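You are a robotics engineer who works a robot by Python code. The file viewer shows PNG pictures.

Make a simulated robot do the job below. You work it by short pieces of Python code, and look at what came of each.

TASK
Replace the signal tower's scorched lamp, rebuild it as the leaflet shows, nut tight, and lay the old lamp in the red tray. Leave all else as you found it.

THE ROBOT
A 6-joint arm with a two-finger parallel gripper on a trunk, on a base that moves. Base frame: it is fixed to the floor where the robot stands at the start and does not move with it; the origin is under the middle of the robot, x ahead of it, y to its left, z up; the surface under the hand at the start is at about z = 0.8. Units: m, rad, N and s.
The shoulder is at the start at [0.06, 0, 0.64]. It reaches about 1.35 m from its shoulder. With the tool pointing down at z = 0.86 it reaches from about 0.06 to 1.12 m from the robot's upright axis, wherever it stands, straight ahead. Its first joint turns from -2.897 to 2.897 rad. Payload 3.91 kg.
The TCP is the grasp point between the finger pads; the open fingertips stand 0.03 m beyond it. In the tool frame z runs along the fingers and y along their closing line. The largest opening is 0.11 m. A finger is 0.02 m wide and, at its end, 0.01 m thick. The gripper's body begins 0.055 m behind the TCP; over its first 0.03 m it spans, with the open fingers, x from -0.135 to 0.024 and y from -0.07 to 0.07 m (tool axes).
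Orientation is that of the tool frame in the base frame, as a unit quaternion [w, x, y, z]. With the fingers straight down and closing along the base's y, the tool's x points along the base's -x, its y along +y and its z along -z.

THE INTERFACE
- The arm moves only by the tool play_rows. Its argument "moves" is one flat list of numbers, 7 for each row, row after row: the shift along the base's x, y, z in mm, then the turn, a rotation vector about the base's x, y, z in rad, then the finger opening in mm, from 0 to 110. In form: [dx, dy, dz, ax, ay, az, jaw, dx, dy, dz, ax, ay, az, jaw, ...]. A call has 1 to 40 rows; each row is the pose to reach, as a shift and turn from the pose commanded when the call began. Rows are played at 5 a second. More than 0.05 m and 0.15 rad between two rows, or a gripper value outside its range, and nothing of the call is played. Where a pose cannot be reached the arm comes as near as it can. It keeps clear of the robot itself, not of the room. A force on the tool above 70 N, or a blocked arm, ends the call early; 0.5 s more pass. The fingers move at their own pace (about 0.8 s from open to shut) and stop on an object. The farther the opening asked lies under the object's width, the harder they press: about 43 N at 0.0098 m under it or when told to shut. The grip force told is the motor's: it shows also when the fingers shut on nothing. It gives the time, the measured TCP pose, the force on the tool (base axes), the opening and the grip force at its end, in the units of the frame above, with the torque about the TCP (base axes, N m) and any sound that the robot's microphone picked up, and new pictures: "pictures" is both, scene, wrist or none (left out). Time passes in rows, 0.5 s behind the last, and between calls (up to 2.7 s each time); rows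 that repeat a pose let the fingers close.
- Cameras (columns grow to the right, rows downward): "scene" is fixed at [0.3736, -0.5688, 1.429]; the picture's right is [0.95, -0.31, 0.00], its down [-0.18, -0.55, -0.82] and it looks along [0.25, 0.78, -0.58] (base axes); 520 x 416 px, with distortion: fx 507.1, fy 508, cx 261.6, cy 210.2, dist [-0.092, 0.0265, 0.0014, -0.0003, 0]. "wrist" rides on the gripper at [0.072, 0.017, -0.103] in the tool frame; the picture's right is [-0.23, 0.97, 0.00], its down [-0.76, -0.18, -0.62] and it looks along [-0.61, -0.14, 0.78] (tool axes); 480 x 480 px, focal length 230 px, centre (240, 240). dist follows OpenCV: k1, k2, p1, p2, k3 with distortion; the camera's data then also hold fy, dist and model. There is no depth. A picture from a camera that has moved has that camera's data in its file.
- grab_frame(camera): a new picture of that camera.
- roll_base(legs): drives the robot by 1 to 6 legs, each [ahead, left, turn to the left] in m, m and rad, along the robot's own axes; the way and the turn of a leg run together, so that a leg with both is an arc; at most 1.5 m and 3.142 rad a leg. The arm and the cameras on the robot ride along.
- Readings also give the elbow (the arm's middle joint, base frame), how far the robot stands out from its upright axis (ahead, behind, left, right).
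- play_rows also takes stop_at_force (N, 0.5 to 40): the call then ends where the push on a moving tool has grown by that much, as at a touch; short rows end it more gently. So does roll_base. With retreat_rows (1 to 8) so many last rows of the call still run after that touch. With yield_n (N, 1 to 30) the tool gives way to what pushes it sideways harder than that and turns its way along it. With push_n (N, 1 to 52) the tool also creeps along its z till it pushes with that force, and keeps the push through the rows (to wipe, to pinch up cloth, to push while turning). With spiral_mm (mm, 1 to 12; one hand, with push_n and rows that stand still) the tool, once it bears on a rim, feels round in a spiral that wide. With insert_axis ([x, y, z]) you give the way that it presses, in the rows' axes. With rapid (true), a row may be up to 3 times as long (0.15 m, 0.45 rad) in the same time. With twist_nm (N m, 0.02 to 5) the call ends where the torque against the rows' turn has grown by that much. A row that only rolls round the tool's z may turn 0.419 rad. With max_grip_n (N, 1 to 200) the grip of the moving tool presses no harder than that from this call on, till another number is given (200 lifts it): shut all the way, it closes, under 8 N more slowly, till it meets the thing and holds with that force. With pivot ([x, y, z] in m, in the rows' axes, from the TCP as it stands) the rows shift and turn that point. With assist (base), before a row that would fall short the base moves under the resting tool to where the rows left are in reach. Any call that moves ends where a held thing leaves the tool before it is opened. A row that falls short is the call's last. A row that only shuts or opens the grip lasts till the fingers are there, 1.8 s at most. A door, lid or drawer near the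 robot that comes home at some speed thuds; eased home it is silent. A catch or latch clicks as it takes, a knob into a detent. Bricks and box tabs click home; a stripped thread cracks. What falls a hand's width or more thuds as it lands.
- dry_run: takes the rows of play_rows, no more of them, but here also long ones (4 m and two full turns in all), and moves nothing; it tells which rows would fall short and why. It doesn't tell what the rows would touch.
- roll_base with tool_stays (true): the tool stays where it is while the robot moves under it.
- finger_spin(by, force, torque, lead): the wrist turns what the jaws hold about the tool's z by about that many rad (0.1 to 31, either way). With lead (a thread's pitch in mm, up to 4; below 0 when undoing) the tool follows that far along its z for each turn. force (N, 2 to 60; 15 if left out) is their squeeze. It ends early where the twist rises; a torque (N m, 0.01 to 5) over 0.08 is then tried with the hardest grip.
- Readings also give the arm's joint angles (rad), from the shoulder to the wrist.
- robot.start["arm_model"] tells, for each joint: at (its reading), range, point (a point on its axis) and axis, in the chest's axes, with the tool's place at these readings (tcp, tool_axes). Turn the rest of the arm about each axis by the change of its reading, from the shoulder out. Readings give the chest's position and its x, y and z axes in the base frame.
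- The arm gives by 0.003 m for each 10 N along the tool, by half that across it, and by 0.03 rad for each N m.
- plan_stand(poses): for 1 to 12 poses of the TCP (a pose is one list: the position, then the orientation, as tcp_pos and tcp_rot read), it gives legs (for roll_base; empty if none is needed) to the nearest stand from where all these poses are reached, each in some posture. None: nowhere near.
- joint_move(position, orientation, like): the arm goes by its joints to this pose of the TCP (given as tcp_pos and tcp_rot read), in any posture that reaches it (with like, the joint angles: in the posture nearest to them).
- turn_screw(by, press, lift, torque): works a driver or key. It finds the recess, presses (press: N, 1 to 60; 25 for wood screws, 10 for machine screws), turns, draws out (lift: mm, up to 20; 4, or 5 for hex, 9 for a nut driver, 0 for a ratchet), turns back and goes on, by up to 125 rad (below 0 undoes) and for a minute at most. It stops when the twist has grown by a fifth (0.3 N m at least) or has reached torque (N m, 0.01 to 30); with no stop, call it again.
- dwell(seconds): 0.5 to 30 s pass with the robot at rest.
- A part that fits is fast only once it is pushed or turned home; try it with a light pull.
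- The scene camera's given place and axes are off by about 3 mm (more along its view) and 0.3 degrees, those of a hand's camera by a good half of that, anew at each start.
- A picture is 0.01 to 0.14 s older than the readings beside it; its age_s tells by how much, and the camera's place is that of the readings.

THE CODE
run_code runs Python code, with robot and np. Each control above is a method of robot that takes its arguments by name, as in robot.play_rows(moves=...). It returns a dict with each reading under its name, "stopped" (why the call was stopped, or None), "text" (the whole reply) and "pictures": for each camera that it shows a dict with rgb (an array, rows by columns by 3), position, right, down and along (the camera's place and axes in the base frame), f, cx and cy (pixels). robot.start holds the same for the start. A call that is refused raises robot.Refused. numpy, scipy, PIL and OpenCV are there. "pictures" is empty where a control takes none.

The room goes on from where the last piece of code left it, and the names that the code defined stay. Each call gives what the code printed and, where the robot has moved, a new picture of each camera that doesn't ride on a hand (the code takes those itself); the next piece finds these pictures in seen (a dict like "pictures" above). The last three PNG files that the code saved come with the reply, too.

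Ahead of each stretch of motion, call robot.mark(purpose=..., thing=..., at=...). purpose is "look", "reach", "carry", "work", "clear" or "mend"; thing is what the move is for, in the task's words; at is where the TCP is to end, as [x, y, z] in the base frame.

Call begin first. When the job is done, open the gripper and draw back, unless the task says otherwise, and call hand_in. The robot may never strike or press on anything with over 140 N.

Request:
begin()

```text
The code runs in /workdir/runs/start0.
time: 0.0
tcp_pos: [0.5483, 0.2317, 1.0864]
tcp_rot: [0.001, -0.001, 1.0, 0.0]
contact_force: [-0.3, -0.9, 0.2]
ft_torque: [0.01, -0.04, 0.0]
gripper_width: 0.1101
grip_force: 0.0
joint angles: [-0.443, -0.094, 0.0, 1.642, 0.0, 1.592, 0.443]
elbow: [0.0495, -0.0038, 1.2322]
robot x, y, heading: [-0.0011, -0.0011, -0.001]
stands out: [0.684, 0.305, 0.305, 0.305]
chest position: [0.0604, 0.0006, 0.64]
chest axes: [[1.0, 0.0, -0.0024], [0.0, 1.0, -0.0007], [0.0024, 0.0007, 1.0]]
at 0 s; pictures: scene
```

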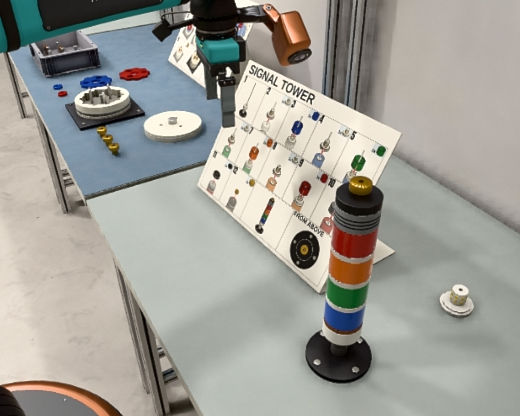

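```python
import numpy as np, cv2
from PIL import Image
print(robot.start.keys())
for k,v in robot.start.items():
    if k not in('pictures',): print(k, v)
r=robot.grab_frame(camera='wrist'); print(r['text'])
w=r['pictures']['wrist']
print({k:v for k,v in w.items() if k!='rgb'})
Image.fromarray(w['rgb']).resize((960,960),Image.LANCZOS).save('w0.png')
s=robot.start['pictures']['scene']
print({k:v for k,v in s.items() if k!='rgb'})
Image.fromarray(s['rgb']).resize((1560,1248),Image.LANCZOS).save('s0.png')
```

```text
dict_keys(['stopped', 'text', 'time', 'tcp_pos', 'tcp_rot', 'contact_force', 'ft_torque', 'gripper_width', 'grip_force', 'joint angles', 'elbow', 'robot x, y, heading', 'stands out', 'chest position', 'chest axes', 'pictures', 'arm_model'])
stopped None
text time: 0.0
tcp_pos: [0.5483, 0.2317, 1.0864]
tcp_rot: [0.001, -0.001, 1.0, 0.0]
contact_force: [-0.3, -0.9, 0.2]
ft_torque: [0.01, -0.04, 0.0]
gripper_width: 0.1101
grip_force: 0.0
joint angles: [-0.443, -0.094, 0.0, 1.642, 0.0, 1.592, 0.443]
elbow: [0.0495, -0.0038, 1.2322]
robot x, y, heading: [-0.0011, -0.0011, -0.001]
stands out: [0.684, 0.305, 0.305, 0.305]
chest position: [0.0604, 0.0006, 0.64]
chest axes: [[1.0, 0.0, -0.0024], [0.0, 1.0, -0.0007], [0.0024, 0.0007, 1.0]]
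time 0.0
tcp_pos [0.5483, 0.2317, 1.0864]
tcp_rot [0.001, -0.001, 1.0, 0.0]
contact_force [-0.3, -0.9, 0.2]
ft_torque [0.01, -0.04, 0.0]
gripper_width 0.1101
grip_force 0.0
joint angles [-0.443, -0.094, 0.0, 1.642, 0.0, 1.592, 0.443]
elbow [0.0495, -0.0038, 1.2322]
robot x, y, heading [-0.0011, -0.0011, -0.001]
stands out [0.684, 0.305, 0.305, 0.305]
chest position [0.0604, 0.0006, 0.64]
chest axes [[1.0, 0.0, -0.0024], [0.0, 1.0, -0.0007], [0.0024, 0.0007, 1.0]]
arm_model {'at': [-0.44349, -0.09425, 0.0, 1.64235, -0.0007, 1.59191, 0.44349], 'range': [[-2.86234, 2.86234], [-1.46608, 2.05949], [0.0, 0.0], [0.03491, 2.56563], [-2.86234, 2.86234], [-2.00713, 2.00713], [-3.00197, 3.00197]], 'point': [[-0.0012, -0.0003, -0.1493], [-0.0015, -0.0004, 0.0007], [-0.0171, -0.0077, 0.1777], [-0.0118, -0.005, 0.5952], [0.1452, 0.0696, 0.6458], [0.4812, 0.2292, 0.6552], [0.4815, 0.2292, 0.5852]], 'axis': [[0.0024, 0.0007, -1.0], [-0.429, 0.9033, -0.0004], [0.0, 0.0, 0.0], [-0.429, 0.9033, -0.0004], [0.903, 0.4289, 0.0252], [-0.429, 0.9033, -0.0012], [0.0042, 0.0007, -1.0]], 'slides': [False, False, False, False, False, False, False], 'tcp': [0.4821, 0.2293, 0.4502], 'tool_axes': [[-1.0, 0.0, -0.0042], [0.0, 1.0, 0.0007], [0.0042, 0.0007, -1.0]]}
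taken
{'position': array([0.4735, 0.2482, 1.191 ]), 'right': array([ 2.268e-01,  9.739e-01, -8.000e-04]), 'down': array([ 0.7618, -0.177 ,  0.6231]), 'along': array([ 0.6068, -0.1419, -0.782 ]), 'f': 230.1, 'cx': 240.0, 'cy': 240.0, 'age_s': 0.049}
{'position': array([ 0.3736, -0.5688,  1.429 ]), 'right': array([ 0.9519, -0.3064,  0.    ]), 'down': array([-0.1773, -0.5508, -0.8156]), 'along': array([ 0.2499,  0.7763, -0.5787]), 'f': 507.1, 'cx': 261.6, 'cy': 210.2, 'fy': 508.0, 'dist': array([-0.092 ,  0.0265,  0.0014, -0.0003,  0.    ]), 'model': 'radial', 'age_s': 0.112}
at 0 s; pictures: w0.png, s0.png
```

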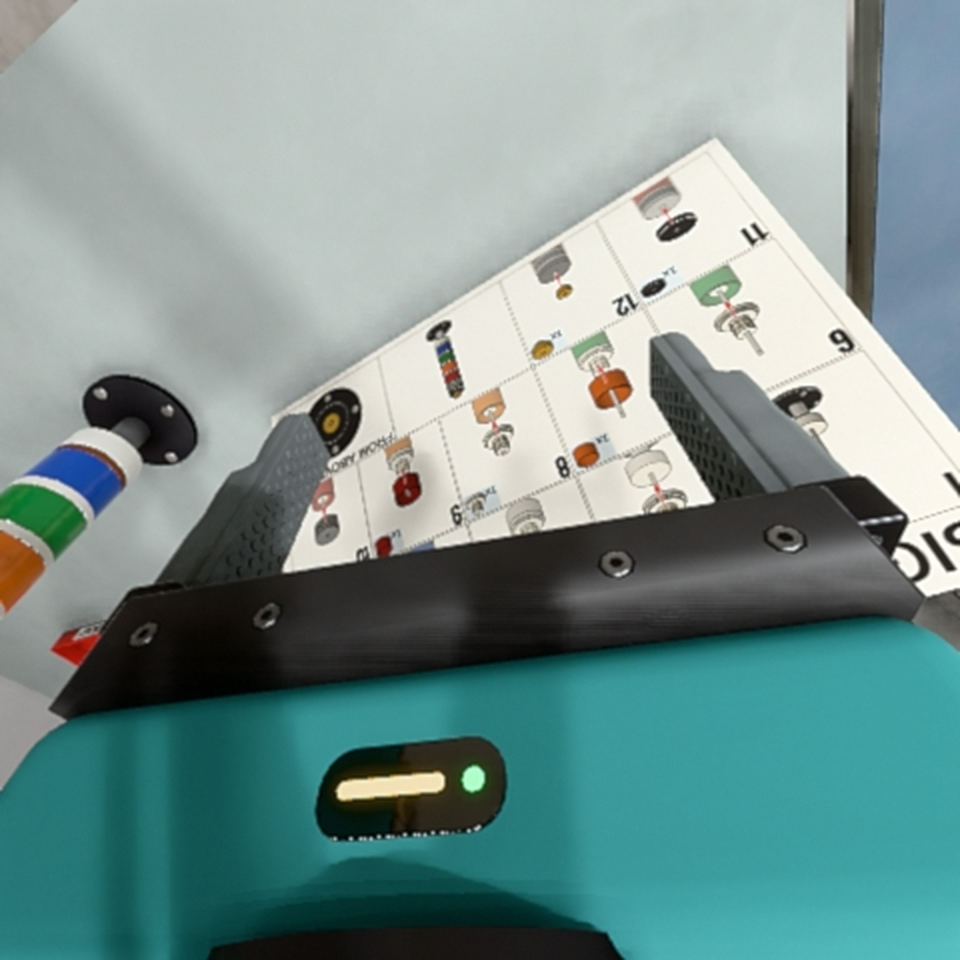

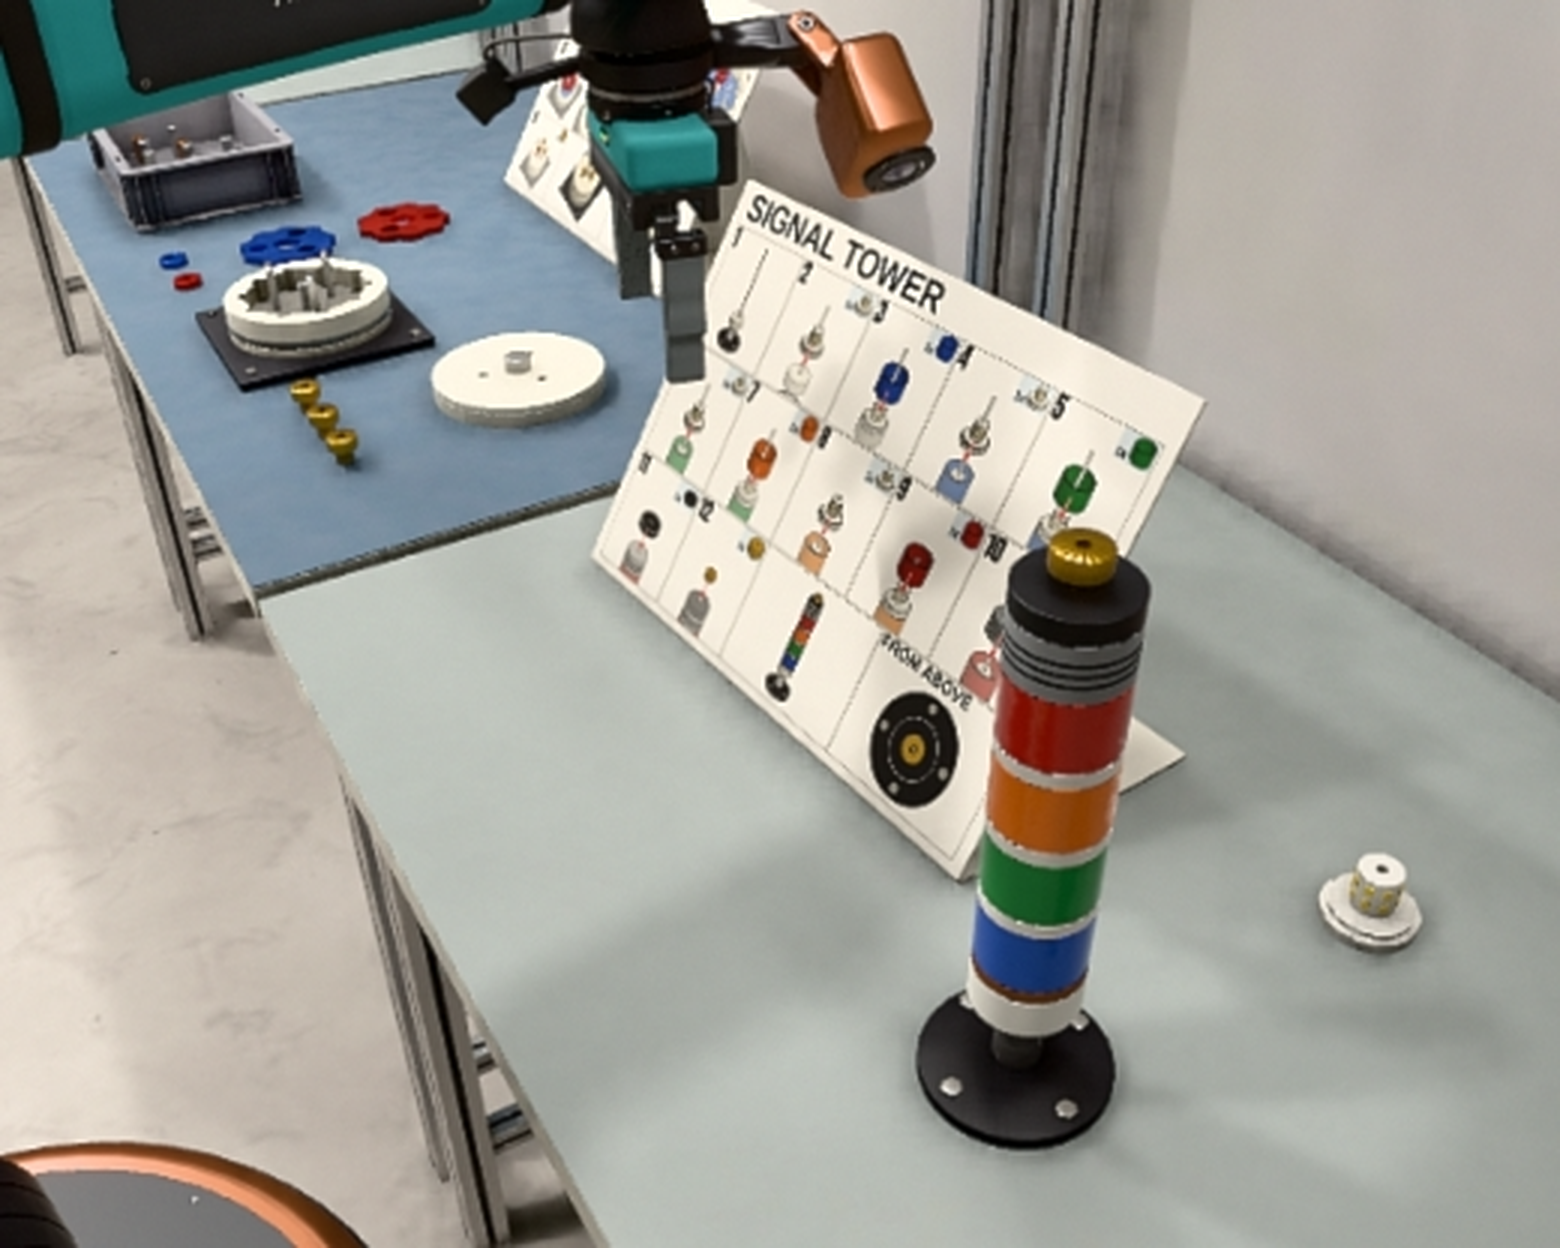

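```python
def grab(cam,n=1):
    ps=[robot.grab_frame(camera=cam)['pictures'][cam] for i in range(n)]
    p=dict(ps[-1]); p['rgb']=np.mean([q['rgb'].astype(float) for q in ps],0).round().astype(np.uint8); return p
def crop(p,box,sc,name):
    im=Image.fromarray(p['rgb'] if isinstance(p,dict) else p).crop(box)
    im=im.resize((im.width*sc,im.height*sc),Image.BICUBIC); im.save(name); return im
S0=grab('scene',6); W0=grab('wrist',4)
crop(S0,(290,165,400,395),6,'a.png')
crop(S0,(190,50,410,300),6,'b.png')
crop(S0,(425,270,490,330),12,'c.png')
```

```text
at 0 s; pictures: a.png, b.png, c.png
```

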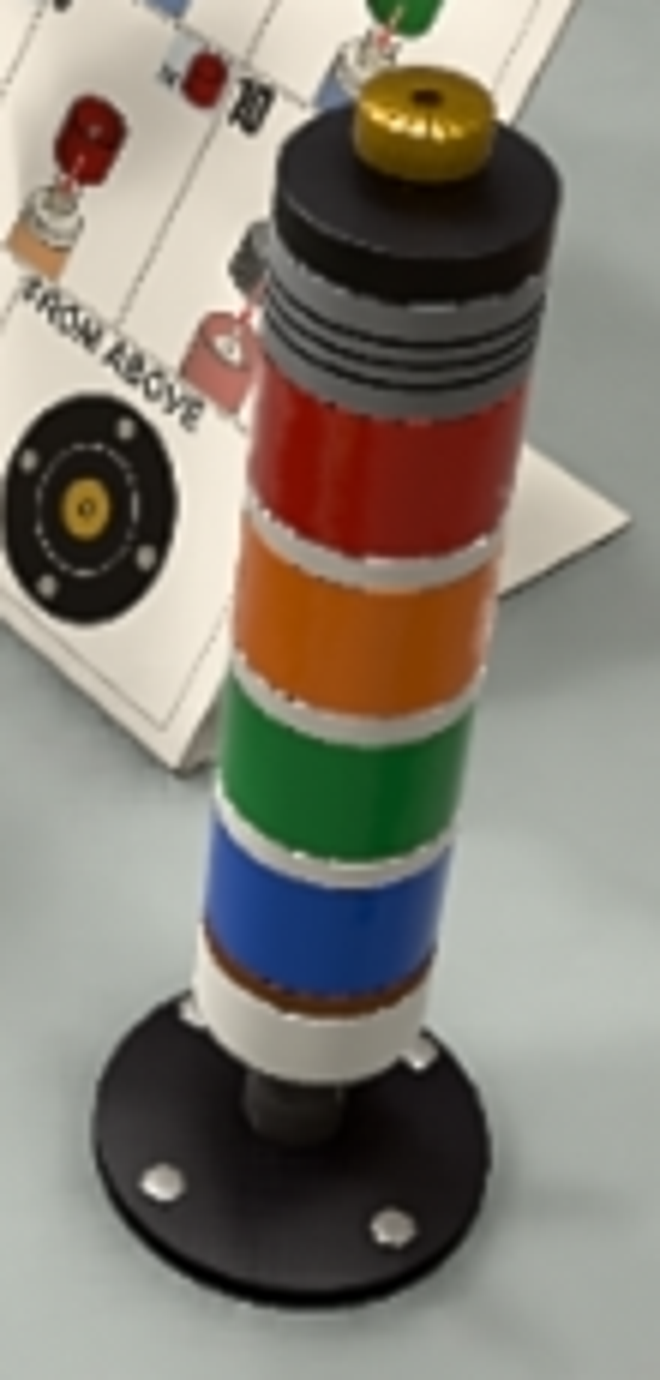

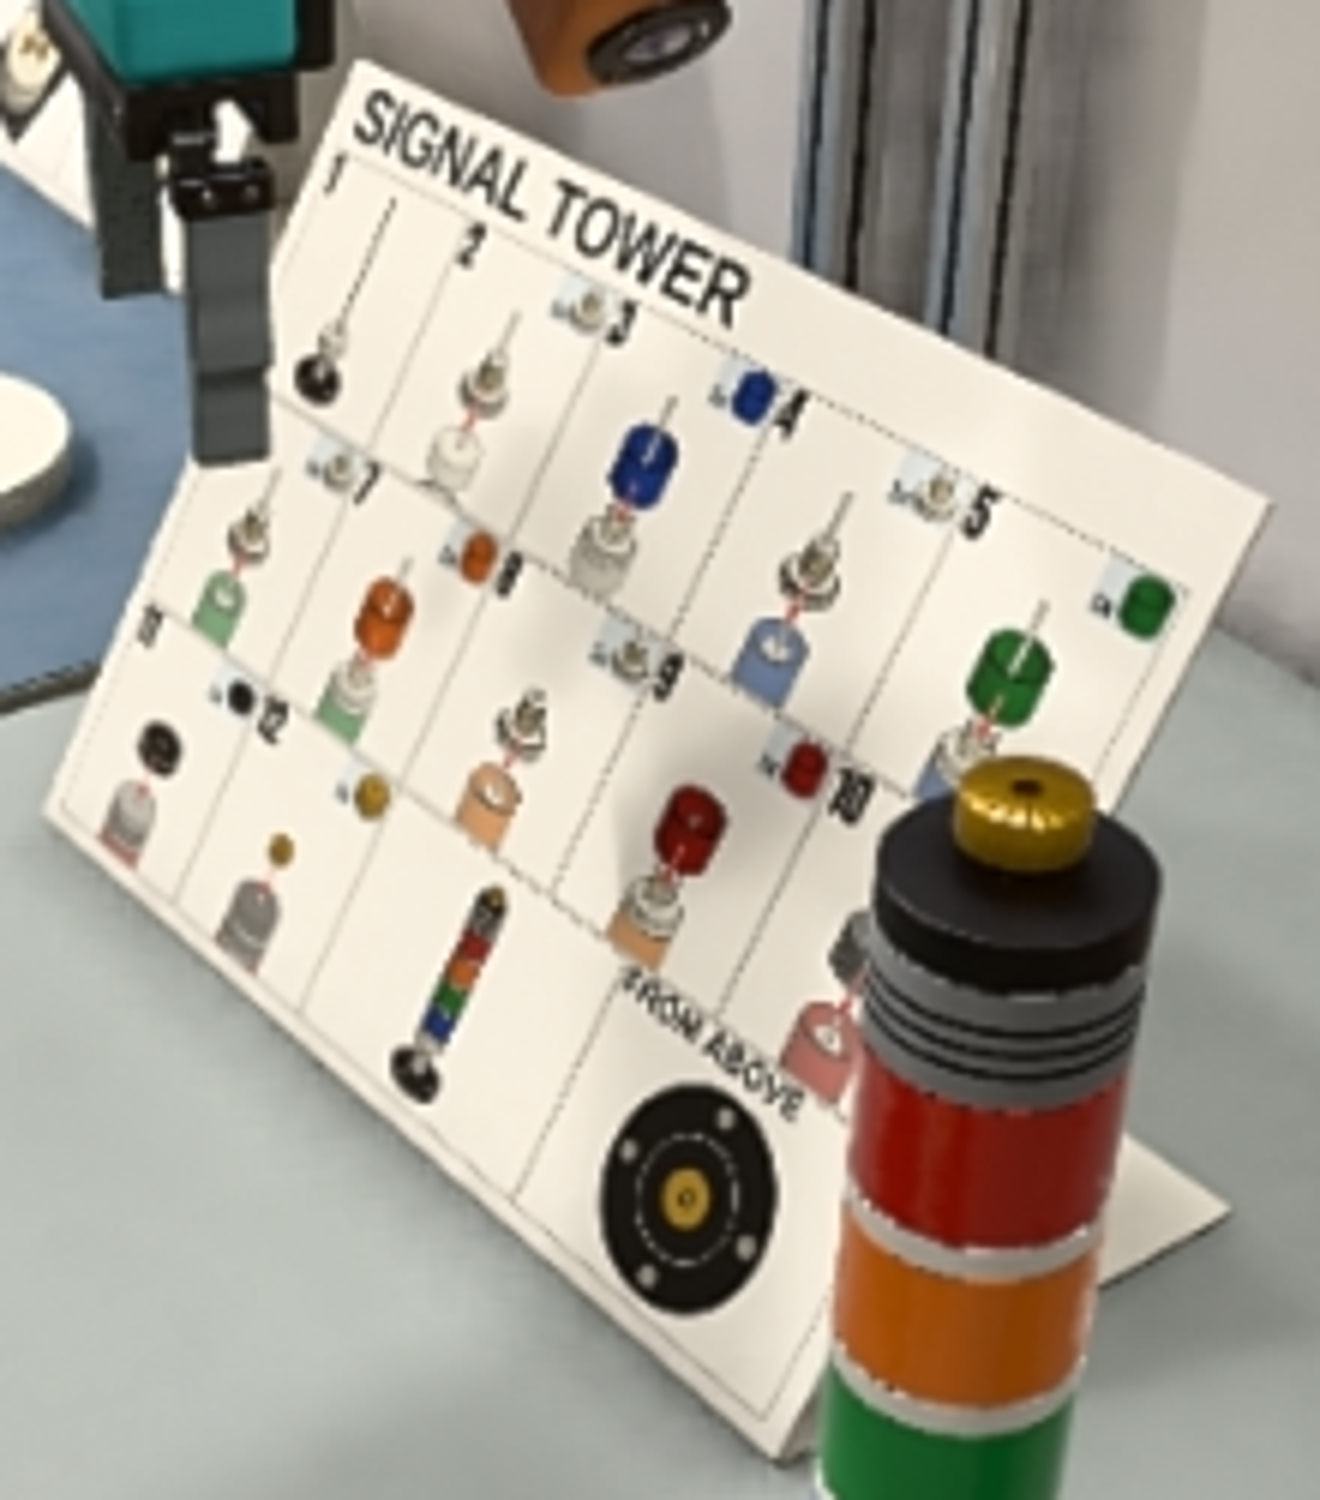

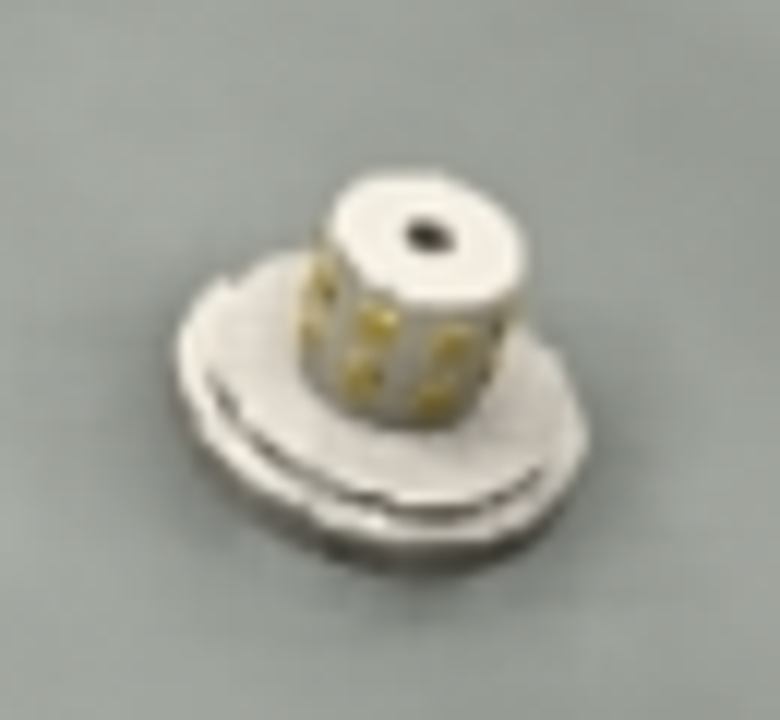

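```python
def Rcam(p): return np.stack([p['right'],p['down'],p['along']],0).astype(float)
def Kd(p):
    K=np.array([[p['f'],0,p['cx']],[0,p.get('fy',p['f']),p['cy']],[0,0,1.]])
    return K,np.array(p.get('dist',np.zeros(5)),float)
def ray(p,u,v):
    K,d=Kd(p); x=cv2.undistortPoints(np.array([[[u,v]]],float),K,d)[0,0]
    r=Rcam(p).T@np.array([x[0],x[1],1]); return r/np.linalg.norm(r)
def proj(p,X):
    X=np.atleast_2d(np.array(X,float)); K,d=Kd(p)
    Y=(X-p['position'])@Rcam(p).T
    return cv2.projectPoints(Y,np.zeros(3),np.zeros(3),K,d)[0][:,0]
def onz(p,u,v,z):
    r=ray(p,u,v); return p['position']+r*(z-p['position'][2])/r[2]
def onpl(p,u,v,ax,val):
    r=ray(p,u,v); return p['position']+r*(val-p['position'][ax])/r[ax]
def tri(obs):
    A=np.zeros((3,3));b=np.zeros(3)
    for p,u,v in obs:
        r=ray(p,u,v);M=np.eye(3)-np.outer(r,r);A+=M;b+=M@p['position']
    X=np.linalg.solve(A,b)
    return X,[np.round(proj(p,X)[0]-(u,v),2) for p,u,v in obs]
np.set_printoptions(precision=4,suppress=True,linewidth=160)
crop(W0,(0,170,130,350),8,'a.png')
crop(S0,(140,0,330,140),7,'b.png')
for nm,uv in dict(base=(338.5,356),lamp=(456.5,304),tcorner=(87,200),tedge=(200,412),leafL=(198,185),leafR=(321,293),leafB=(395,251),back1=(395,155),back2=(519,233)).items():
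    print(nm,onz(S0,*uv,0.8))
print('tray',onz(W0,27,324,0.82))
```

```text
base [ 0.6394 -0.1287  0.8   ]
lamp [ 0.8797 -0.093   0.8   ]
tcorner [0.2866 0.432  0.8   ]
tedge [ 0.4161 -0.1582  0.8   ]
leafL [0.5362 0.4156 0.8   ]
leafR [0.6676 0.0056 0.8   ]
leafB [0.8496 0.0661 0.8   ]
back1 [1.0444 0.4024 0.8   ]
back2 [1.1259 0.0358 0.8   ]
tray [ 0.9257 -0.4941  0.82  ]
at 0 s; pictures: a.png, b.png
```

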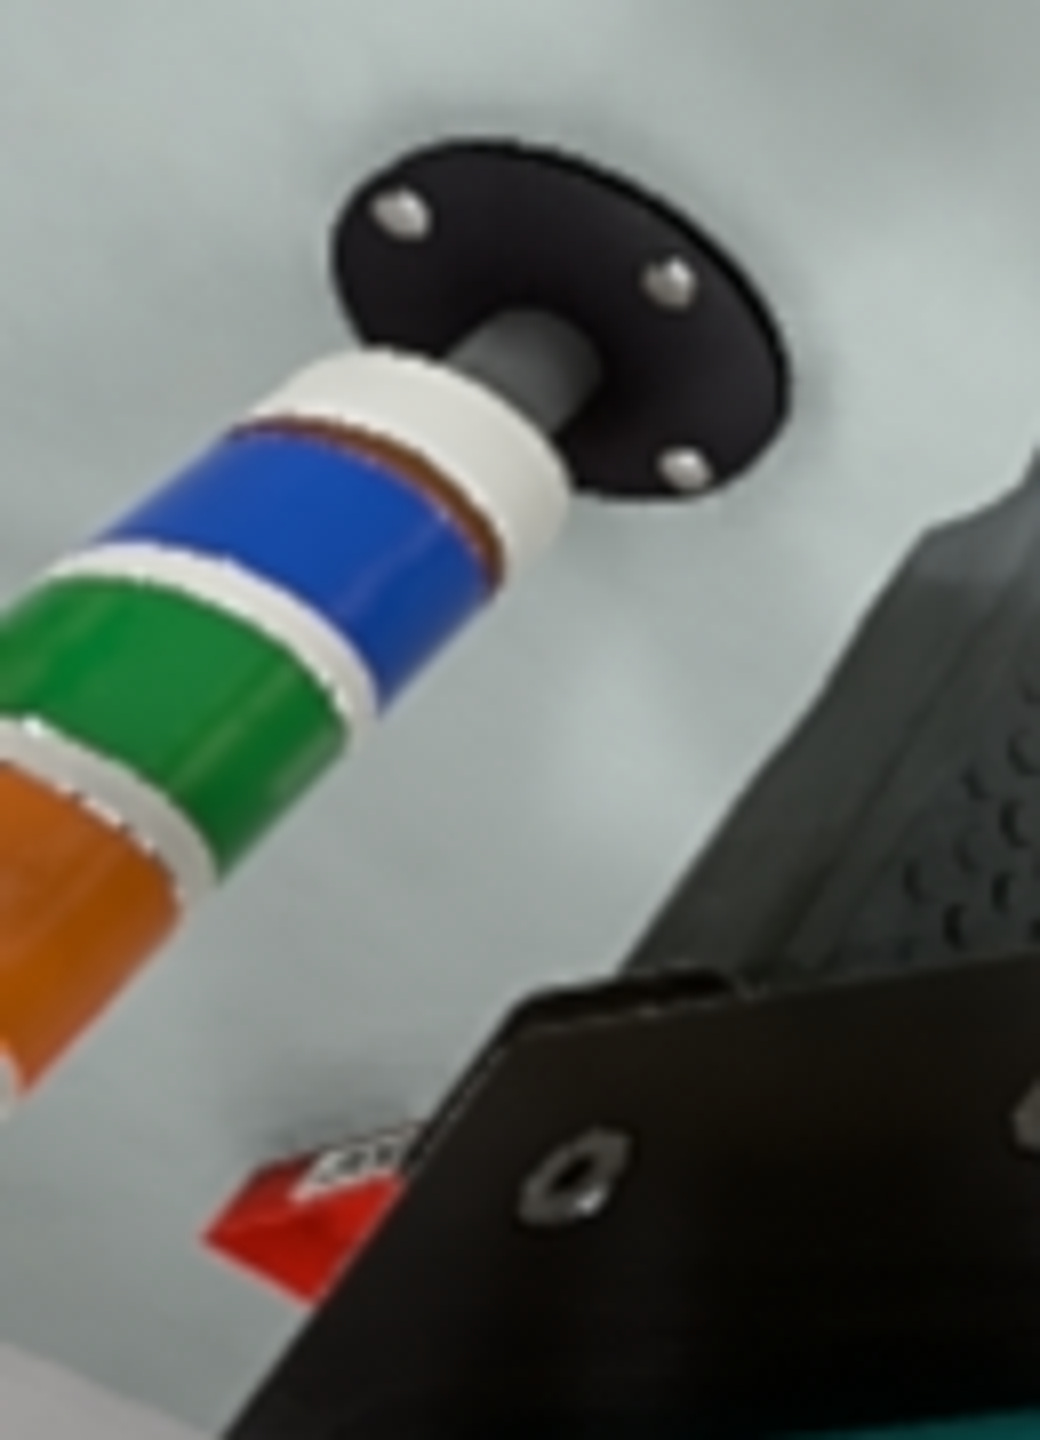

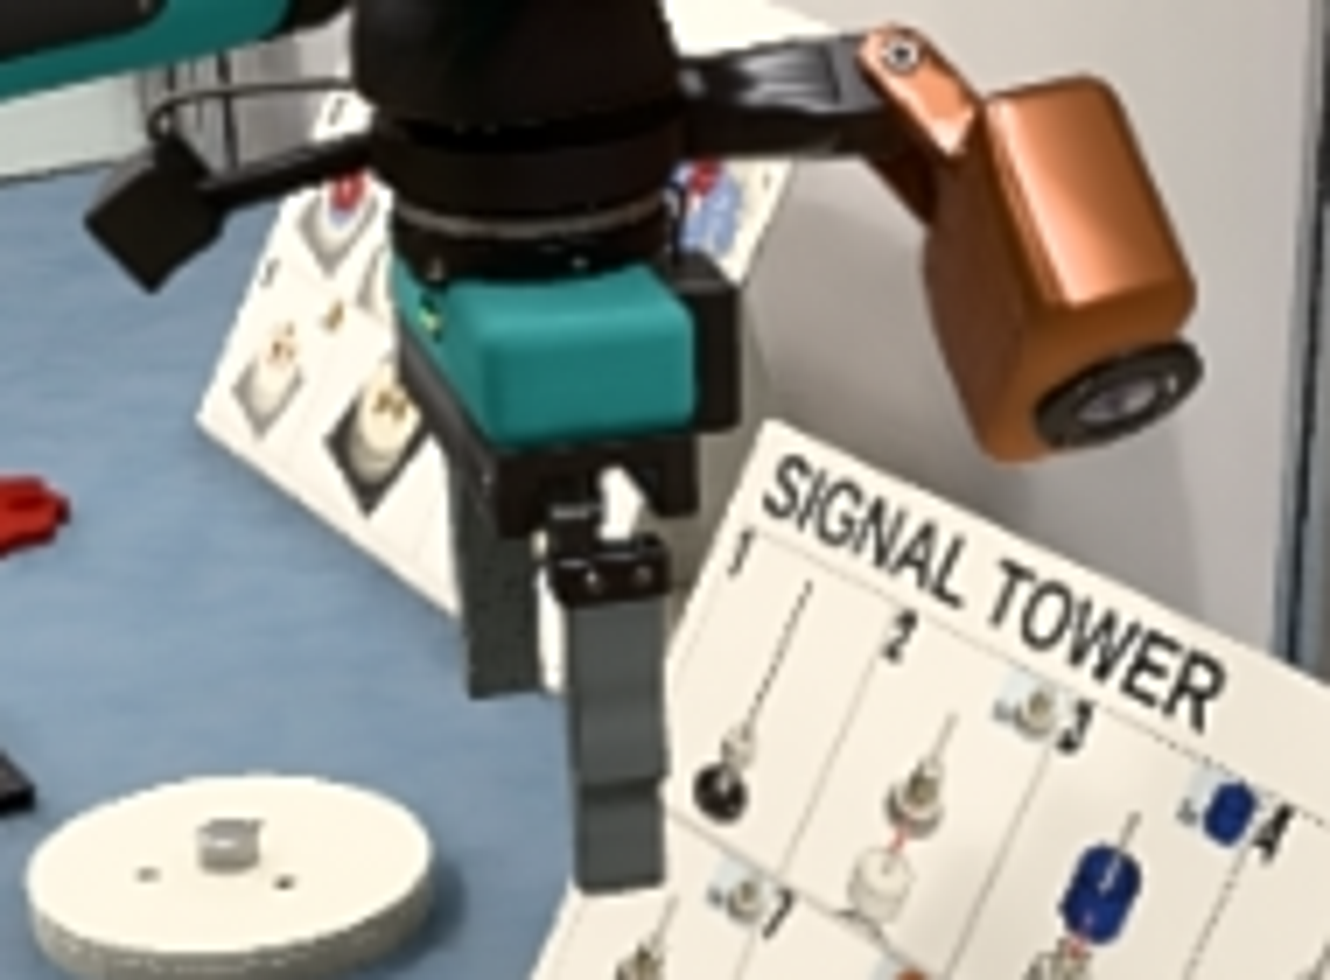

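```python
def c2p(x,y,o,sc): return (o[0]+x/sc-0.5,o[1]+y/sc-0.5)
ss=[c2p(*q,(290,165),6) for q in [(162,1182),(392,1227),(420,1052),(192,1010)]]
ws=[c2p(*q,(0,170),8) for q in [(402,213),(670,281),(686,469)]]
for q in ss: print('s',onz(S0,*q,0.81))
for q in ws: print('w',onz(W0,*q,0.81))
print(tri([(S0,*ss[0]),(W0,*ws[0])]))
print(tri([(S0,*ss[3]),(W0,*ws[1])]))
print('leafL',tri([(S0,*c2p(593,553,(0,0),3)),(W0,*c2p(716,139,(0,0),2))]))
print('leafR',tri([(S0,*c2p(962,880,(0,0),3)),(W0,*c2p(272,417,(0,0),2))]))
# gripper outline in plane y
for nm,q,y in [('cam',(150,290),0.2487),('cam2',(85,220),0.2487),('cam3',(225,230),0.2487),('cam4',(160,140),0.2487),('cop1',(1010,462),0.2317),('cop2',(1200,370),0.2317-.03),('cop3',(1090,75),0.2317),('ftipnear',(620,890),0.2317-0.06),('ftipfar',(470,697),0.2317+0.055)]:
    X=onpl(S0,*c2p(*q,(140,0),7),1,y); print(nm,X, 'tool x,z',0.5483-X[0],1.0864-X[2])
```

```text
s [ 0.5996 -0.1347  0.81  ]
s [ 0.6481 -0.1652  0.81  ]
s [ 0.6795 -0.1175  0.81  ]
s [ 0.6286 -0.0857  0.81  ]
w [ 0.5895 -0.1384  0.81  ]
w [ 0.6191 -0.0898  0.81  ]
w [ 0.6678 -0.1207  0.81  ]
(array([ 0.5936, -0.1375,  0.8126]), [array([-2.87,  1.38]), array([1.15, 2.57])])
(array([ 0.6228, -0.0889,  0.8126]), [array([-2.48,  1.34]), array([0.89, 2.33])])
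leafL (array([0.5257, 0.3939, 0.8172]), [array([-2.29,  0.46]), array([-0.61,  4.9 ])])
leafR (array([ 0.6567, -0.0015,  0.8062]), [array([-3.11,  1.84]), array([0.97, 3.17])])
cam [0.4679 0.2487 1.1874] tool x,z 0.08038219662208612 -0.10097078333071519
cam2 [0.455  0.2487 1.2046] tool x,z 0.09325708780634967 -0.11821947663383847
cam3 [0.4863 0.2487 1.1993] tool x,z 0.06203092755944706 -0.11287162814767582
cam4 [0.4736 0.2487 1.2207] tool x,z 0.0746943507994996 -0.13430189418153904
cop1 [0.6716 0.2317 1.1298] tool x,z -0.12329550975729775 -0.04335619349359621
cop2 [0.7082 0.2017 1.1587] tool x,z -0.15993475628490406 -0.07232751274408344
cop3 [0.6893 0.2317 1.222 ] tool x,z -0.14104733534328662 -0.1356416954609847
ftipnear [0.5538 0.1717 1.0585] tool x,z -0.005538683966481273 0.027895326772296114
ftipfar [0.5438 0.2867 1.0622] tool x,z 0.004543815555070552 0.024178852500505776
at 0 s; pictures: none, as the robot has not moved
```

```python
from PIL import ImageDraw
ax=np.mean([onz(S0,*q,0.81) for q in ss],0)[:2]; print(ax)
def circ(c,r,z,n=72,a0=0,a1=2*np.pi):
    a=np.linspace(a0,a1,n); return np.stack([c[0]+r*np.cos(a),c[1]+r*np.sin(a),np.full(n,z)],1)
def overlay(p,box,sc,curves,name):
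    im=crop(p,box,sc,name); d=ImageDraw.Draw(im)
    for c in curves:
        uv=(proj(p,c)+0.5-np.array(box[:2]))*sc
        for q in uv: d.ellipse([q[0]-1,q[1]-1,q[0]+1,q[1]+1],fill=(255,0,255))
    im.save(name)
d=S0['position'][:2]-ax; d/=np.linalg.norm(d)
img=S0['rgb'].astype(np.float32)
def samp(img,uv): return cv2.remap(img,uv[:,0].astype(np.float32)[None],uv[:,1].astype(np.float32)[None],cv2.INTER_LINEAR)[0]
# nut top hole
r=ray(S0,*c2p(427,97,(290,165),6)); 
t=np.dot(ax-S0['position'][:2],r[:2])/np.dot(r[:2],r[:2]); print('nut top',S0['position']+t*r)
n=np.array([-d[1],d[0]])
for z in [0.87,0.9,0.95,1.0,1.04,1.08]:
    s_=np.arange(-0.04,0.0401,0.001); P=np.c_[ax[0]+s_*n[0],ax[1]+s_*n[1],np.full(len(s_),z)]
    c=samp(img,proj(S0,P)); g=np.linalg.norm(np.diff(c,axis=0),axis=1); m=(s_[1:]+s_[:-1])/2
    L=(m<-0.022)&(m>-0.036);Rr=(m>0.022)&(m<0.036)
    print(z,m[L][g[L].argmax()],m[Rr][g[Rr].argmax()])
R=0.03
zs=np.arange(0.82,1.15,0.002)
P=np.c_[np.full(len(zs),ax[0]+R*d[0]),np.full(len(zs),ax[1]+R*d[1]),zs]
for z,c in zip(zs,samp(img,proj(S0,P))): print(round(z,3),c.round().astype(int),end=' | ')
```

```text
[ 0.639  -0.1258]
nut top [ 0.6384 -0.1255  1.1144]
0.87 -0.02649999999999999 0.02750000000000006
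0.9 -0.02749999999999999 0.02750000000000006
0.95 -0.030499999999999992 0.02750000000000006
1.0 -0.02849999999999999 0.02750000000000006
1.04 -0.02649999999999999 0.02750000000000006
1.08 -0.02749999999999999 0.02750000000000006
0.82 [19 16 17] | 0.822 [18 15 16] | 0.824 [16 13 14] | 0.826 [15 11 12] | 0.828 [14 11 12] | 0.83 [12  9 10] | 0.832 [11  8  8] | 0.834 [13 10  9] | 0.836 [18 14 13] | 0.838 [22 18 15] | 0.84 [24 20 17] | 0.842 [26 23 20] | 0.844 [27 24 21] | 0.846 [29 26 23] | 0.848 [31 28 25] | 0.85 [29 26 23] | 0.852 [26 22 19] | 0.854 [24 21 18] | 0.856 [29 25 20] | 0.858 [64 61 53] | 0.86 [133 130 120] | 0.862 [148 145 133] | 0.864 [149 145 133] | 0.866 [149 145 133] | 0.868 [150 146 134] | 0.87 [150 147 134] | 0.872 [151 148 135] | 0.874 [151 148 136] | 0.876 [152 148 136] | 0.878 [158 152 140] | 0.88 [155 145 131] | 0.882 [114  96  78] | 0.884 [71 45 23] | 0.886 [69 42 24] | 0.888 [67 48 47] | 0.89 [49 48 74] | 0.892 [31 49 96] | 0.894 [ 23  51 107] | 0.896 [ 21  52 110] | 0.898 [ 21  52 110] | 0.9 [ 20  52 110] | 0.902 [ 20  52 110] | 0.904 [ 20  52 110] | 0.906 [ 21  52 110] | 0.908 [ 20  52 110] | 0.91 [ 20  52 109] | 0.912 [ 20  52 110] | 0.914 [ 20  53 110] | 0.916 [ 20  52 110] | 0.918 [ 20  52 110] | 0.92 [ 21  51 109] | 0.922 [ 24  50 102] | 0.924 [ 55  71 108] | 0.926 [124 129 145] | 0.928 [149 147 144] | 0.93 [148 147 135] | 0.932 [130 139 119] | 0.934 [ 75 103  73] | 0.936 [30 78 37] | 0.938 [22 82 34] | 0.94 [20 84 34] | 0.942 [20 84 34] | 0.944 [20 84 34] | 0.946 [20 84 34] | 0.948 [20 84 34] | 0.95 [20 84 34] | 0.952 [20 85 34] | 0.954 [19 84 34] | 0.956 [20 84 34] | 0.958 [20 84 34] | 0.96 [20 85 34] | 0.962 [19 84 34] | 0.964 [20 83 34] | 0.966 [23 80 33] | 0.968 [47 87 48] | 0.97 [121 137 111] | 0.972 [148 148 132] | 0.974 [154 145 131] |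 0.976 [164 139 119] | 0.978 [151 103  69] | 0.98 [143  75  27] | 0.982 [149  74  17] | 0.984 [150  73  14] | 0.986 [151  74  14] | 0.988 [150  73  14] | 0.99 [150  73  14] | 0.992 [151  73  14] | 0.994 [151  73  14] | 0.996 [150  72  14] | 0.998 [150  73  14] | 1.0 [149  72  13] | 1.002 [150  73  13] | 1.004 [150  73  13] | 1.006 [149  73  12] | 1.008 [150  73  14] | 1.01 [145  72  18] | 1.012 [145  86  44] | 1.014 [159 126 100] | 1.016 [152 140 125] | 1.018 [150 140 129] | 1.02 [172 149 138] | 1.022 [148  97  87] | 1.024 [109  29  19] | 1.026 [116  25  14] | 1.028 [119  25  13] | 1.03 [119  25  13] | 1.032 [119  26  14] | 1.034 [119  26  14] | 1.036 [118  25  13] | 1.038 [119  24  13] | 1.04 [119  25  13] | 1.042 [119  25  13] | 1.044 [119  25  13] | 1.046 [119  26  14] | 1.048 [119  24  13] | 1.05 [119  24  13] | 1.052 [119  24  13] | 1.054 [117  25  14] | 1.056 [109  33  23] | 1.058 [100  59  53] | 1.06 [83 73 69] | 1.062 [78 76 72] | 1.064 [73 73 69] | 1.066 [35 35 31] | 1.068 [70 70 66] | 1.07 [55 54 50] | 1.072 [44 43 40] | 1.074 [74 73 70] | 1.076 [22 20 17] | 1.078 [60 58 55] | 1.08 [78 76 73] | 1.082 [77 76 72] | 1.084 [73 72 68] | 1.086 [24 22 19] | 1.088 [13 11  7] | 1.09 [16 13  8] | 1.092 [16 12  8] | 1.094 [16 12  8] | 1.096 [18 14 11] | 1.098 [42 38 36] | 1.1 [39 35 32] | 1.102 [37 33 30] | 1.104 [33 27 24] | 1.106 [27 20 15] | 1.108 [21 13  6] | 1.11 [18 10  2] | 1.112 [15  6  0] | 1.114 [34 22  1] | 1.116 [68 49  4] | 1.118 [79 56  0] | 1.12 [93 67  3] | 1.122 [102  74   6] | 1.124 [145 117  48] | 1.126 [197 165  85] | 1.128 [146 110  20] | 1.13 [111  80   6] | 1.132 [60 32  0] | 1.134 [76 48  5] | 1.136 [116  87  19] | 1.138 [115  91  42] | 1.14 [218 204 180] | 1.142 [241 232 215] | 1.144 [240 232 216] | 1.146 [244 238 221] | 1.148 [241 241 222] |
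at 0 s; pictures: none, as the robot has not moved
```

```python
from scipy.spatial.transform import Rotation as Rot, Slerp
from scipy.optimize import least_squares
AM=robot.start['arm_model']; CH=np.array(robot.start['chest position']); CA=np.array(robot.start['chest axes'])
def q2R(q): return Rot.from_quat([q[1],q[2],q[3],q[0]])
def R2q(R): x=R.as_quat(); return [x[3],x[0],x[1],x[2]]
def fk(q,pts=False):
    R=np.eye(3);t=np.zeros(3);P=[]
    for i in range(7):
        a=np.array(AM['axis'][i]);p=np.array(AM['point'][i]);P.append(R@p+t+CH)
        if np.linalg.norm(a)<.5: continue
        Ri=Rot.from_rotvec(a/np.linalg.norm(a)*(q[i]-AM['at'][i])).as_matrix()
        t=R@(p-Ri@p)+t;R=R@Ri
    pos=CA.T@(R@np.array(AM['tcp'])+t)+CH; Rt=CA.T@R@np.array(AM['tool_axes']).T
    return (pos,Rt,P) if pts else (pos,Rt)
def ik(pos,R,q0):
    idx=[0,1,3,4,5,6]
    def f(x):
        q=np.zeros(7);q[idx]=x;p,Rt=fk(q);return np.r_[p-pos,0.3*Rot.from_matrix(Rt@R.as_matrix().T).as_rotvec()]
    r=least_squares(f,np.array(q0)[idx]);q=np.zeros(7);q[idx]=r.x;return q,r.cost
def tilt(psi,th):
    # camera-above slanted grip: heading psi, pitch th below level (deg)
    p,t=np.radians([psi,th]);h=np.array([np.cos(p),np.sin(p),0]);u=np.array([0,0,1.])
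    z=h*np.cos(t)-u*np.sin(t);x=h*np.sin(t)+u*np.cos(t);return Rot.from_matrix(np.stack([x,np.cross(z,x),z],1))
print(fk(AM['at']))
for psi in (-60,-45,-30,-15,10,25,40):
  for nm,P in [('low',(0.635,-0.127,0.93)),('high',(0.635,-0.127,1.17)),('park',(0.5,0.05,0.85)),('park2',(0.52,-0.27,0.85)),('spare',(0.88,-0.093,0.84)),('tray',(0.92,-0.45,0.86))]:
    q,c=ik(np.array(P),tilt(psi,48),[0,0,0,1.9,0,0.6,2.6 if psi<-10 else -2.6]); print(psi,nm,q.round(2),round(c,6))
for uv in [(250,60),(402,133)]:
    # leaflet top corners: lie in the vertical planes through the side edges
    B=onz(S0,198,185,.8) if uv[0]<300 else onz(S0,321,293,.8); e=onz(S0,321,293,.8)-onz(S0,198,185,.8)
    r=ray(S0,*uv);t=np.dot(B-S0['position'],e)/np.dot(r,e);print(S0['position']+t*r)
```

```text
(array([0.5436, 0.2302, 1.0889]), array([[-1.    ,  0.    ,  0.0018],
       [-0.    ,  1.    ,  0.    ],
       [-0.0018,  0.    , -1.    ]]))
-60 low [ 0.02 -0.11  0.    2.05 -0.79  0.94  4.57] 0.0
-60 high [ 0.02 -0.14  0.    1.63 -0.64  1.28  4.24] 0.0
-60 park [-0.42 -0.23  0.    2.31 -0.82  1.14  5.  ] 0.0
-60 park2 [ 0.37 -0.21  0.    2.29 -0.82  0.61  4.4 ] 0.0
-60 spare [-0.03  0.34  0.    1.68 -0.83  0.92  4.68] 0.0
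-60 tray [ 0.4   0.5   0.    1.39 -0.64  0.74  4.16] 0.0
-45 low [ 0.06 -0.16  0.    2.09 -0.71  0.75  4.28] 0.0
-45 high [ 0.06 -0.18  0.    1.67 -0.52  1.11  3.97] 0.0
-45 park [-0.4  -0.3   0.    2.36 -0.86  0.96  4.8 ] 0.0
-45 park2 [ 0.44 -0.24  0.    2.32 -0.58  0.42  3.94] 0.0
-45 spare [-0.01  0.29  0.    1.74 -0.81  0.72  4.45] 0.0
-45 tray [ 0.43  0.47  0.    1.43 -0.44  0.58  3.78] 0.0
-30 low [ 0.13 -0.19  0.    2.12 -0.49  0.57  3.87] 0.0
-30 high [ 0.13 -0.21  0.    1.7  -0.31  0.99  3.62] 0.0
-30 park [-0.35 -0.36  0.    2.4  -0.84  0.76  4.54] 0.0
-30 park2 [ 0.53 -0.25  0.    2.33  0.02  0.33  3.12] 0.0
-30 spare [ 0.03  0.26  0.    1.79 -0.68  0.52  4.13] 0.0
-30 tray [ 0.47  0.46  0.    1.45 -0.07  0.5   3.24] 0.0
-15 low [ 0.2  -0.21  0.    2.13 -0.08  0.48  3.26] 0.0
-15 high [ 0.2  -0.23  0.    1.71 -0.05  0.93  3.21] 0.0
-15 park [-0.27 -0.4   0.    2.44 -0.69  0.56  4.17] 0.0
-15 park2 [ 0.62 -0.24  0.    2.32  0.6   0.43  2.32] 0.0
-15 spare [ 0.08  0.24  0.    1.82 -0.33  0.38  3.58] 0.0
-15 tray [0.52 0.46 0.   1.44 0.33 0.54 2.66] 0.0
10 low [ 0.33 -0.18  0.    2.11  0.58  0.63 -4.02] 0.0
10 high [ 0.33 -0.2   0.    1.69  0.39  1.02 -3.74] 0.0
10 park [-0.08 -0.43  0.    2.45  0.16  0.39 -3.35] 0.0
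10 park2 [ 0.73 -0.18  0.    2.27  0.87  0.76 -4.61] 0.0
10 spare [ 0.17  0.25  0.    1.8   0.55  0.45 -3.91] 0.0
10 tray [ 0.58  0.51  0.    1.36  0.68  0.81 -4.26] 0.0
25 low [ 0.39 -0.14  0.    2.08  0.75  0.81 -4.39] 0.0
25 high [ 0.39 -0.17  0.    1.66  0.56  1.17 -4.06] 0.0
25 park [ 0.03 -0.41  0.    2.44  0.64  0.52 -4.07] 0.0
25 park2 [ 0.77 -0.12  0.    2.22  0.87  0.96 -4.84] 0.0
25 spare [ 0.21  0.27  0.    1.77  0.77  0.62 -4.32] 0.0
25 tray [ 0.6   0.56  0.    1.28  0.75  1.01 -4.5 ] 0.0
40 low [ 0.43 -0.09  0.    2.03  0.8   1.01 -4.64] 0.0
40 high [ 0.43 -0.12  0.    1.61  0.67  1.34 -4.32] 0.0
40 park [ 0.11 -0.37  0.    2.41  0.82  0.72 -4.48] 0.0
40 park2 [ 0.79 -0.06  0.    2.16  0.82  1.14 -5.03] 0.0
40 spare [ 0.25  0.31  0.    1.71  0.83  0.83 -4.58] 0.0
40 tray [ 0.62  0.63  0.    1.18  0.76  1.23 -4.68] 0.0
[0.6789 0.4613 1.0646]
[0.8076 0.0505 1.0668]
at 0 s; pictures: none, as the robot has not moved
```

```python
def segd(P,A,B):
    t=np.clip(np.dot(P-A,B-A)/np.dot(B-A,B-A),0,1);return np.linalg.norm(A+t*(B-A)-P)
rodpts=[np.array([0.635,-0.127,z]) for z in np.arange(0.88,1.12,0.01)]
for by in (-0.2,-0.27,-0.34):
  off=np.array([0,by,0]);print('base y',by)
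  for nm,P,psi,th in [('low',(0.62,-0.135,0.92),30,52),('high',(0.62,-0.135,1.18),30,50),('low',(0.62,-0.135,0.92),38,52),('high',(0.62,-0.135,1.18),38,50),('park',(0.5,0.03,0.85),50,50),('park',(0.47,0.15,0.85),60,60),('parkR',(0.56,-0.35,0.85),30,50),('spare',(0.875,-0.105,0.85),55,52),('spare',(0.875,-0.105,0.85),70,52),('spare',(0.875,-0.105,0.85),85,52),('tray',(0.92,-0.45,0.87),30,52)]:
    q,c=ik(np.array(P)-off,tilt(psi,th),[0,0,0,1.9,0.5,0.6,2.4]); pos,Rt,pts=fk(q,True)
    cl=min(min(segd(r_-off,pts[3],pts[4]),segd(r_-off,pts[4],pts[5]),segd(r_-off,pts[5],pts[6])) for r_ in rodpts)
    print('  ',nm,psi,q.round(2),round(c,6),'rod clearance',round(cl,3))
crop(S0,(0,0,260,110),5,'a.png')
```

```text
base y -0.2
   low 30 [-0.   -0.21  0.    2.14  0.51  0.68  2.31] 0.0 rod clearance 0.101
   high 30 [ 0.   -0.23  0.    1.69  0.37  1.09  2.54] 0.0 rod clearance 0.195
   low 38 [ 0.03 -0.19  0.    2.12  0.6   0.76  2.1 ] 0.0 rod clearance 0.101
   high 38 [ 0.04 -0.21  0.    1.67  0.47  1.16  2.37] 0.0 rod clearance 0.195
   park 50 [-0.35 -0.29  0.    2.35  0.66  0.56  2.14] 0.0 rod clearance 0.212
   park 60 [-0.63 -0.19  0.    2.22  0.34  0.65  2.5 ] 0.0 rod clearance 0.287
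   parkR 30 [ 0.51 -0.17  0.    2.25  0.83  0.85  1.61] 0.0 rod clearance 0.306
   spare 55 [0.01 0.31 0.   1.68 0.72 0.88 1.78] 0.0 rod clearance 0.08
   spare 70 [0.03 0.36 0.   1.61 0.73 1.07 1.56] 0.0 rod clearance 0.091
   spare 85 [0.04 0.41 0.   1.53 0.7  1.25 1.37] 0.0 rod clearance 0.095
   tray 30 [0.39 0.42 0.   1.48 0.66 0.92 1.9 ] 0.0 rod clearance 0.29
base y -0.27
   low 30 [-0.16 -0.2   0.    2.13  0.39  0.62  2.52] 0.0 rod clearance 0.101
   high 30 [-0.15 -0.22  0.    1.68  0.27  1.04  2.71] 0.0 rod clearance 0.195
   low 38 [-0.12 -0.18  0.    2.12  0.52  0.69  2.28] 0.0 rod clearance 0.101
   high 38 [-0.12 -0.21  0.    1.67  0.39  1.09  2.52] 0.0 rod clearance 0.195
   park 50 [-0.51 -0.24  0.    2.31  0.53  0.47  2.37] 0.0 rod clearance 0.212
   park 60 [-0.74 -0.11  0.    2.15  0.26  0.61  2.66] 0.0 rod clearance 0.287
   parkR 30 [ 0.36 -0.23  0.    2.3   0.81  0.76  1.74] 0.0 rod clearance 0.306
   spare 55 [-0.08  0.31  0.    1.67  0.7   0.83  1.86] 0.0 rod clearance 0.095
   spare 70 [-0.06  0.36  0.    1.61  0.73  1.01  1.63] 0.0 rod clearance 0.108
   spare 85 [-0.05  0.41  0.    1.53  0.71  1.2   1.44] 0.0 rod clearance 0.115
   tray 30 [0.31 0.38 0.   1.54 0.65 0.85 1.96] 0.0 rod clearance 0.314
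base y -0.34
   low 30 [-0.3  -0.17  0.    2.1   0.25  0.57  2.75] 0.0 rod clearance 0.101
   high 30 [-0.3  -0.2   0.    1.66  0.17  1.    2.88] 0.0 rod clearance 0.195
   low 38 [-0.27 -0.16  0.    2.1   0.42  0.62  2.48] 0.0 rod clearance 0.101
   high 38 [-0.26 -0.19  0.    1.65  0.29  1.04  2.68] 0.0 rod clearance 0.195
   park 50 [-0.65 -0.17  0.    2.25  0.38  0.4   2.62] 0.0 rod clearance 0.212
   park 60 [-0.84 -0.03  0.    2.07  0.19  0.59  2.81] 0.0 rod clearance 0.287
   parkR 30 [ 0.19 -0.26  0.    2.33  0.76  0.66  1.91] 0.0 rod clearance 0.306
   spare 55 [-0.18  0.33  0.    1.65  0.67  0.78  1.96] 0.0 rod clearance 0.109
   spare 70 [-0.15  0.37  0.    1.59  0.72  0.96  1.71] 0.0 rod clearance 0.125
   spare 85 [-0.13  0.42  0.    1.51  0.72  1.15  1.51] 0.0 rod clearance 0.134
   tray 30 [0.23 0.34 0.   1.59 0.63 0.79 2.04] 0.0 rod clearance 0.337
at 0 s; pictures: a.png
```

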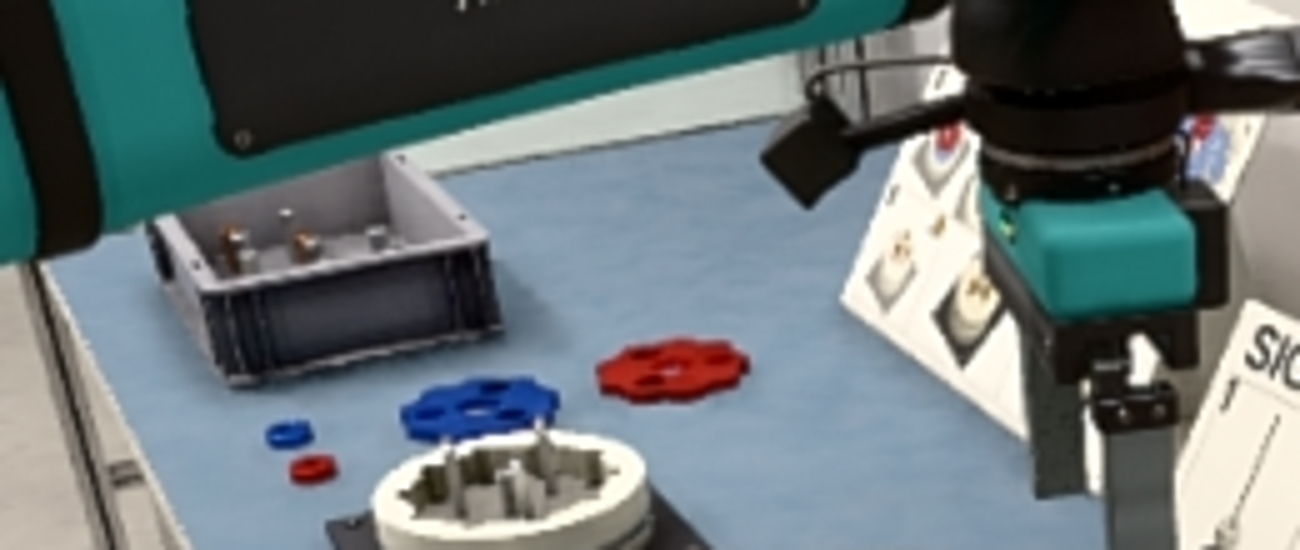

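```python
robot.mark(purpose='reach',thing="signal tower's nut",at=[0.635,-0.127,1.128])
r=robot.roll_base(legs=[[0,-0.27,0]]); print(r['text'])
W1=grab('wrist',4); print({k:v for k,v in W1.items() if k!='rgb'})
crop(W1,(0,0,480,480),2,'w.png')
r1=r
```

```text
time: 2.0
tcp_pos: [0.546, -0.0384, 1.0859]
tcp_rot: [0.0, -0.002, 1.0, -0.001]
contact_force: [0.5, 0.4, 0.3]
ft_torque: [-0.01, 0.0, 0.0]
gripper_width: 0.1101
grip_force: 0.1
joint angles: [-0.443, -0.094, 0.0, 1.642, 0.0, 1.592, 0.443]
elbow: [0.0499, -0.2772, 1.2336]
robot x, y, heading: [0.0036, -0.2681, 0.005]
stands out: [0.684, 0.305, 0.305, 0.305]
chest position: [0.062, -0.2697, 0.6395]
chest axes: [[1.0, 0.0019, -0.0024], [-0.0019, 1.0, -0.001], [0.0024, 0.001, 1.0]]
{'position': array([ 0.4737, -0.0204,  1.1906]), 'right': array([ 0.2247,  0.9745, -0.0022]), 'down': array([ 0.7643, -0.1749,  0.6208]), 'along': array([ 0.6044, -0.1412, -0.784 ]), 'f': 230.1, 'cx': 240.0, 'cy': 240.0, 'age_s': 0.035}
at 2 s; pictures: scene, w.png
```

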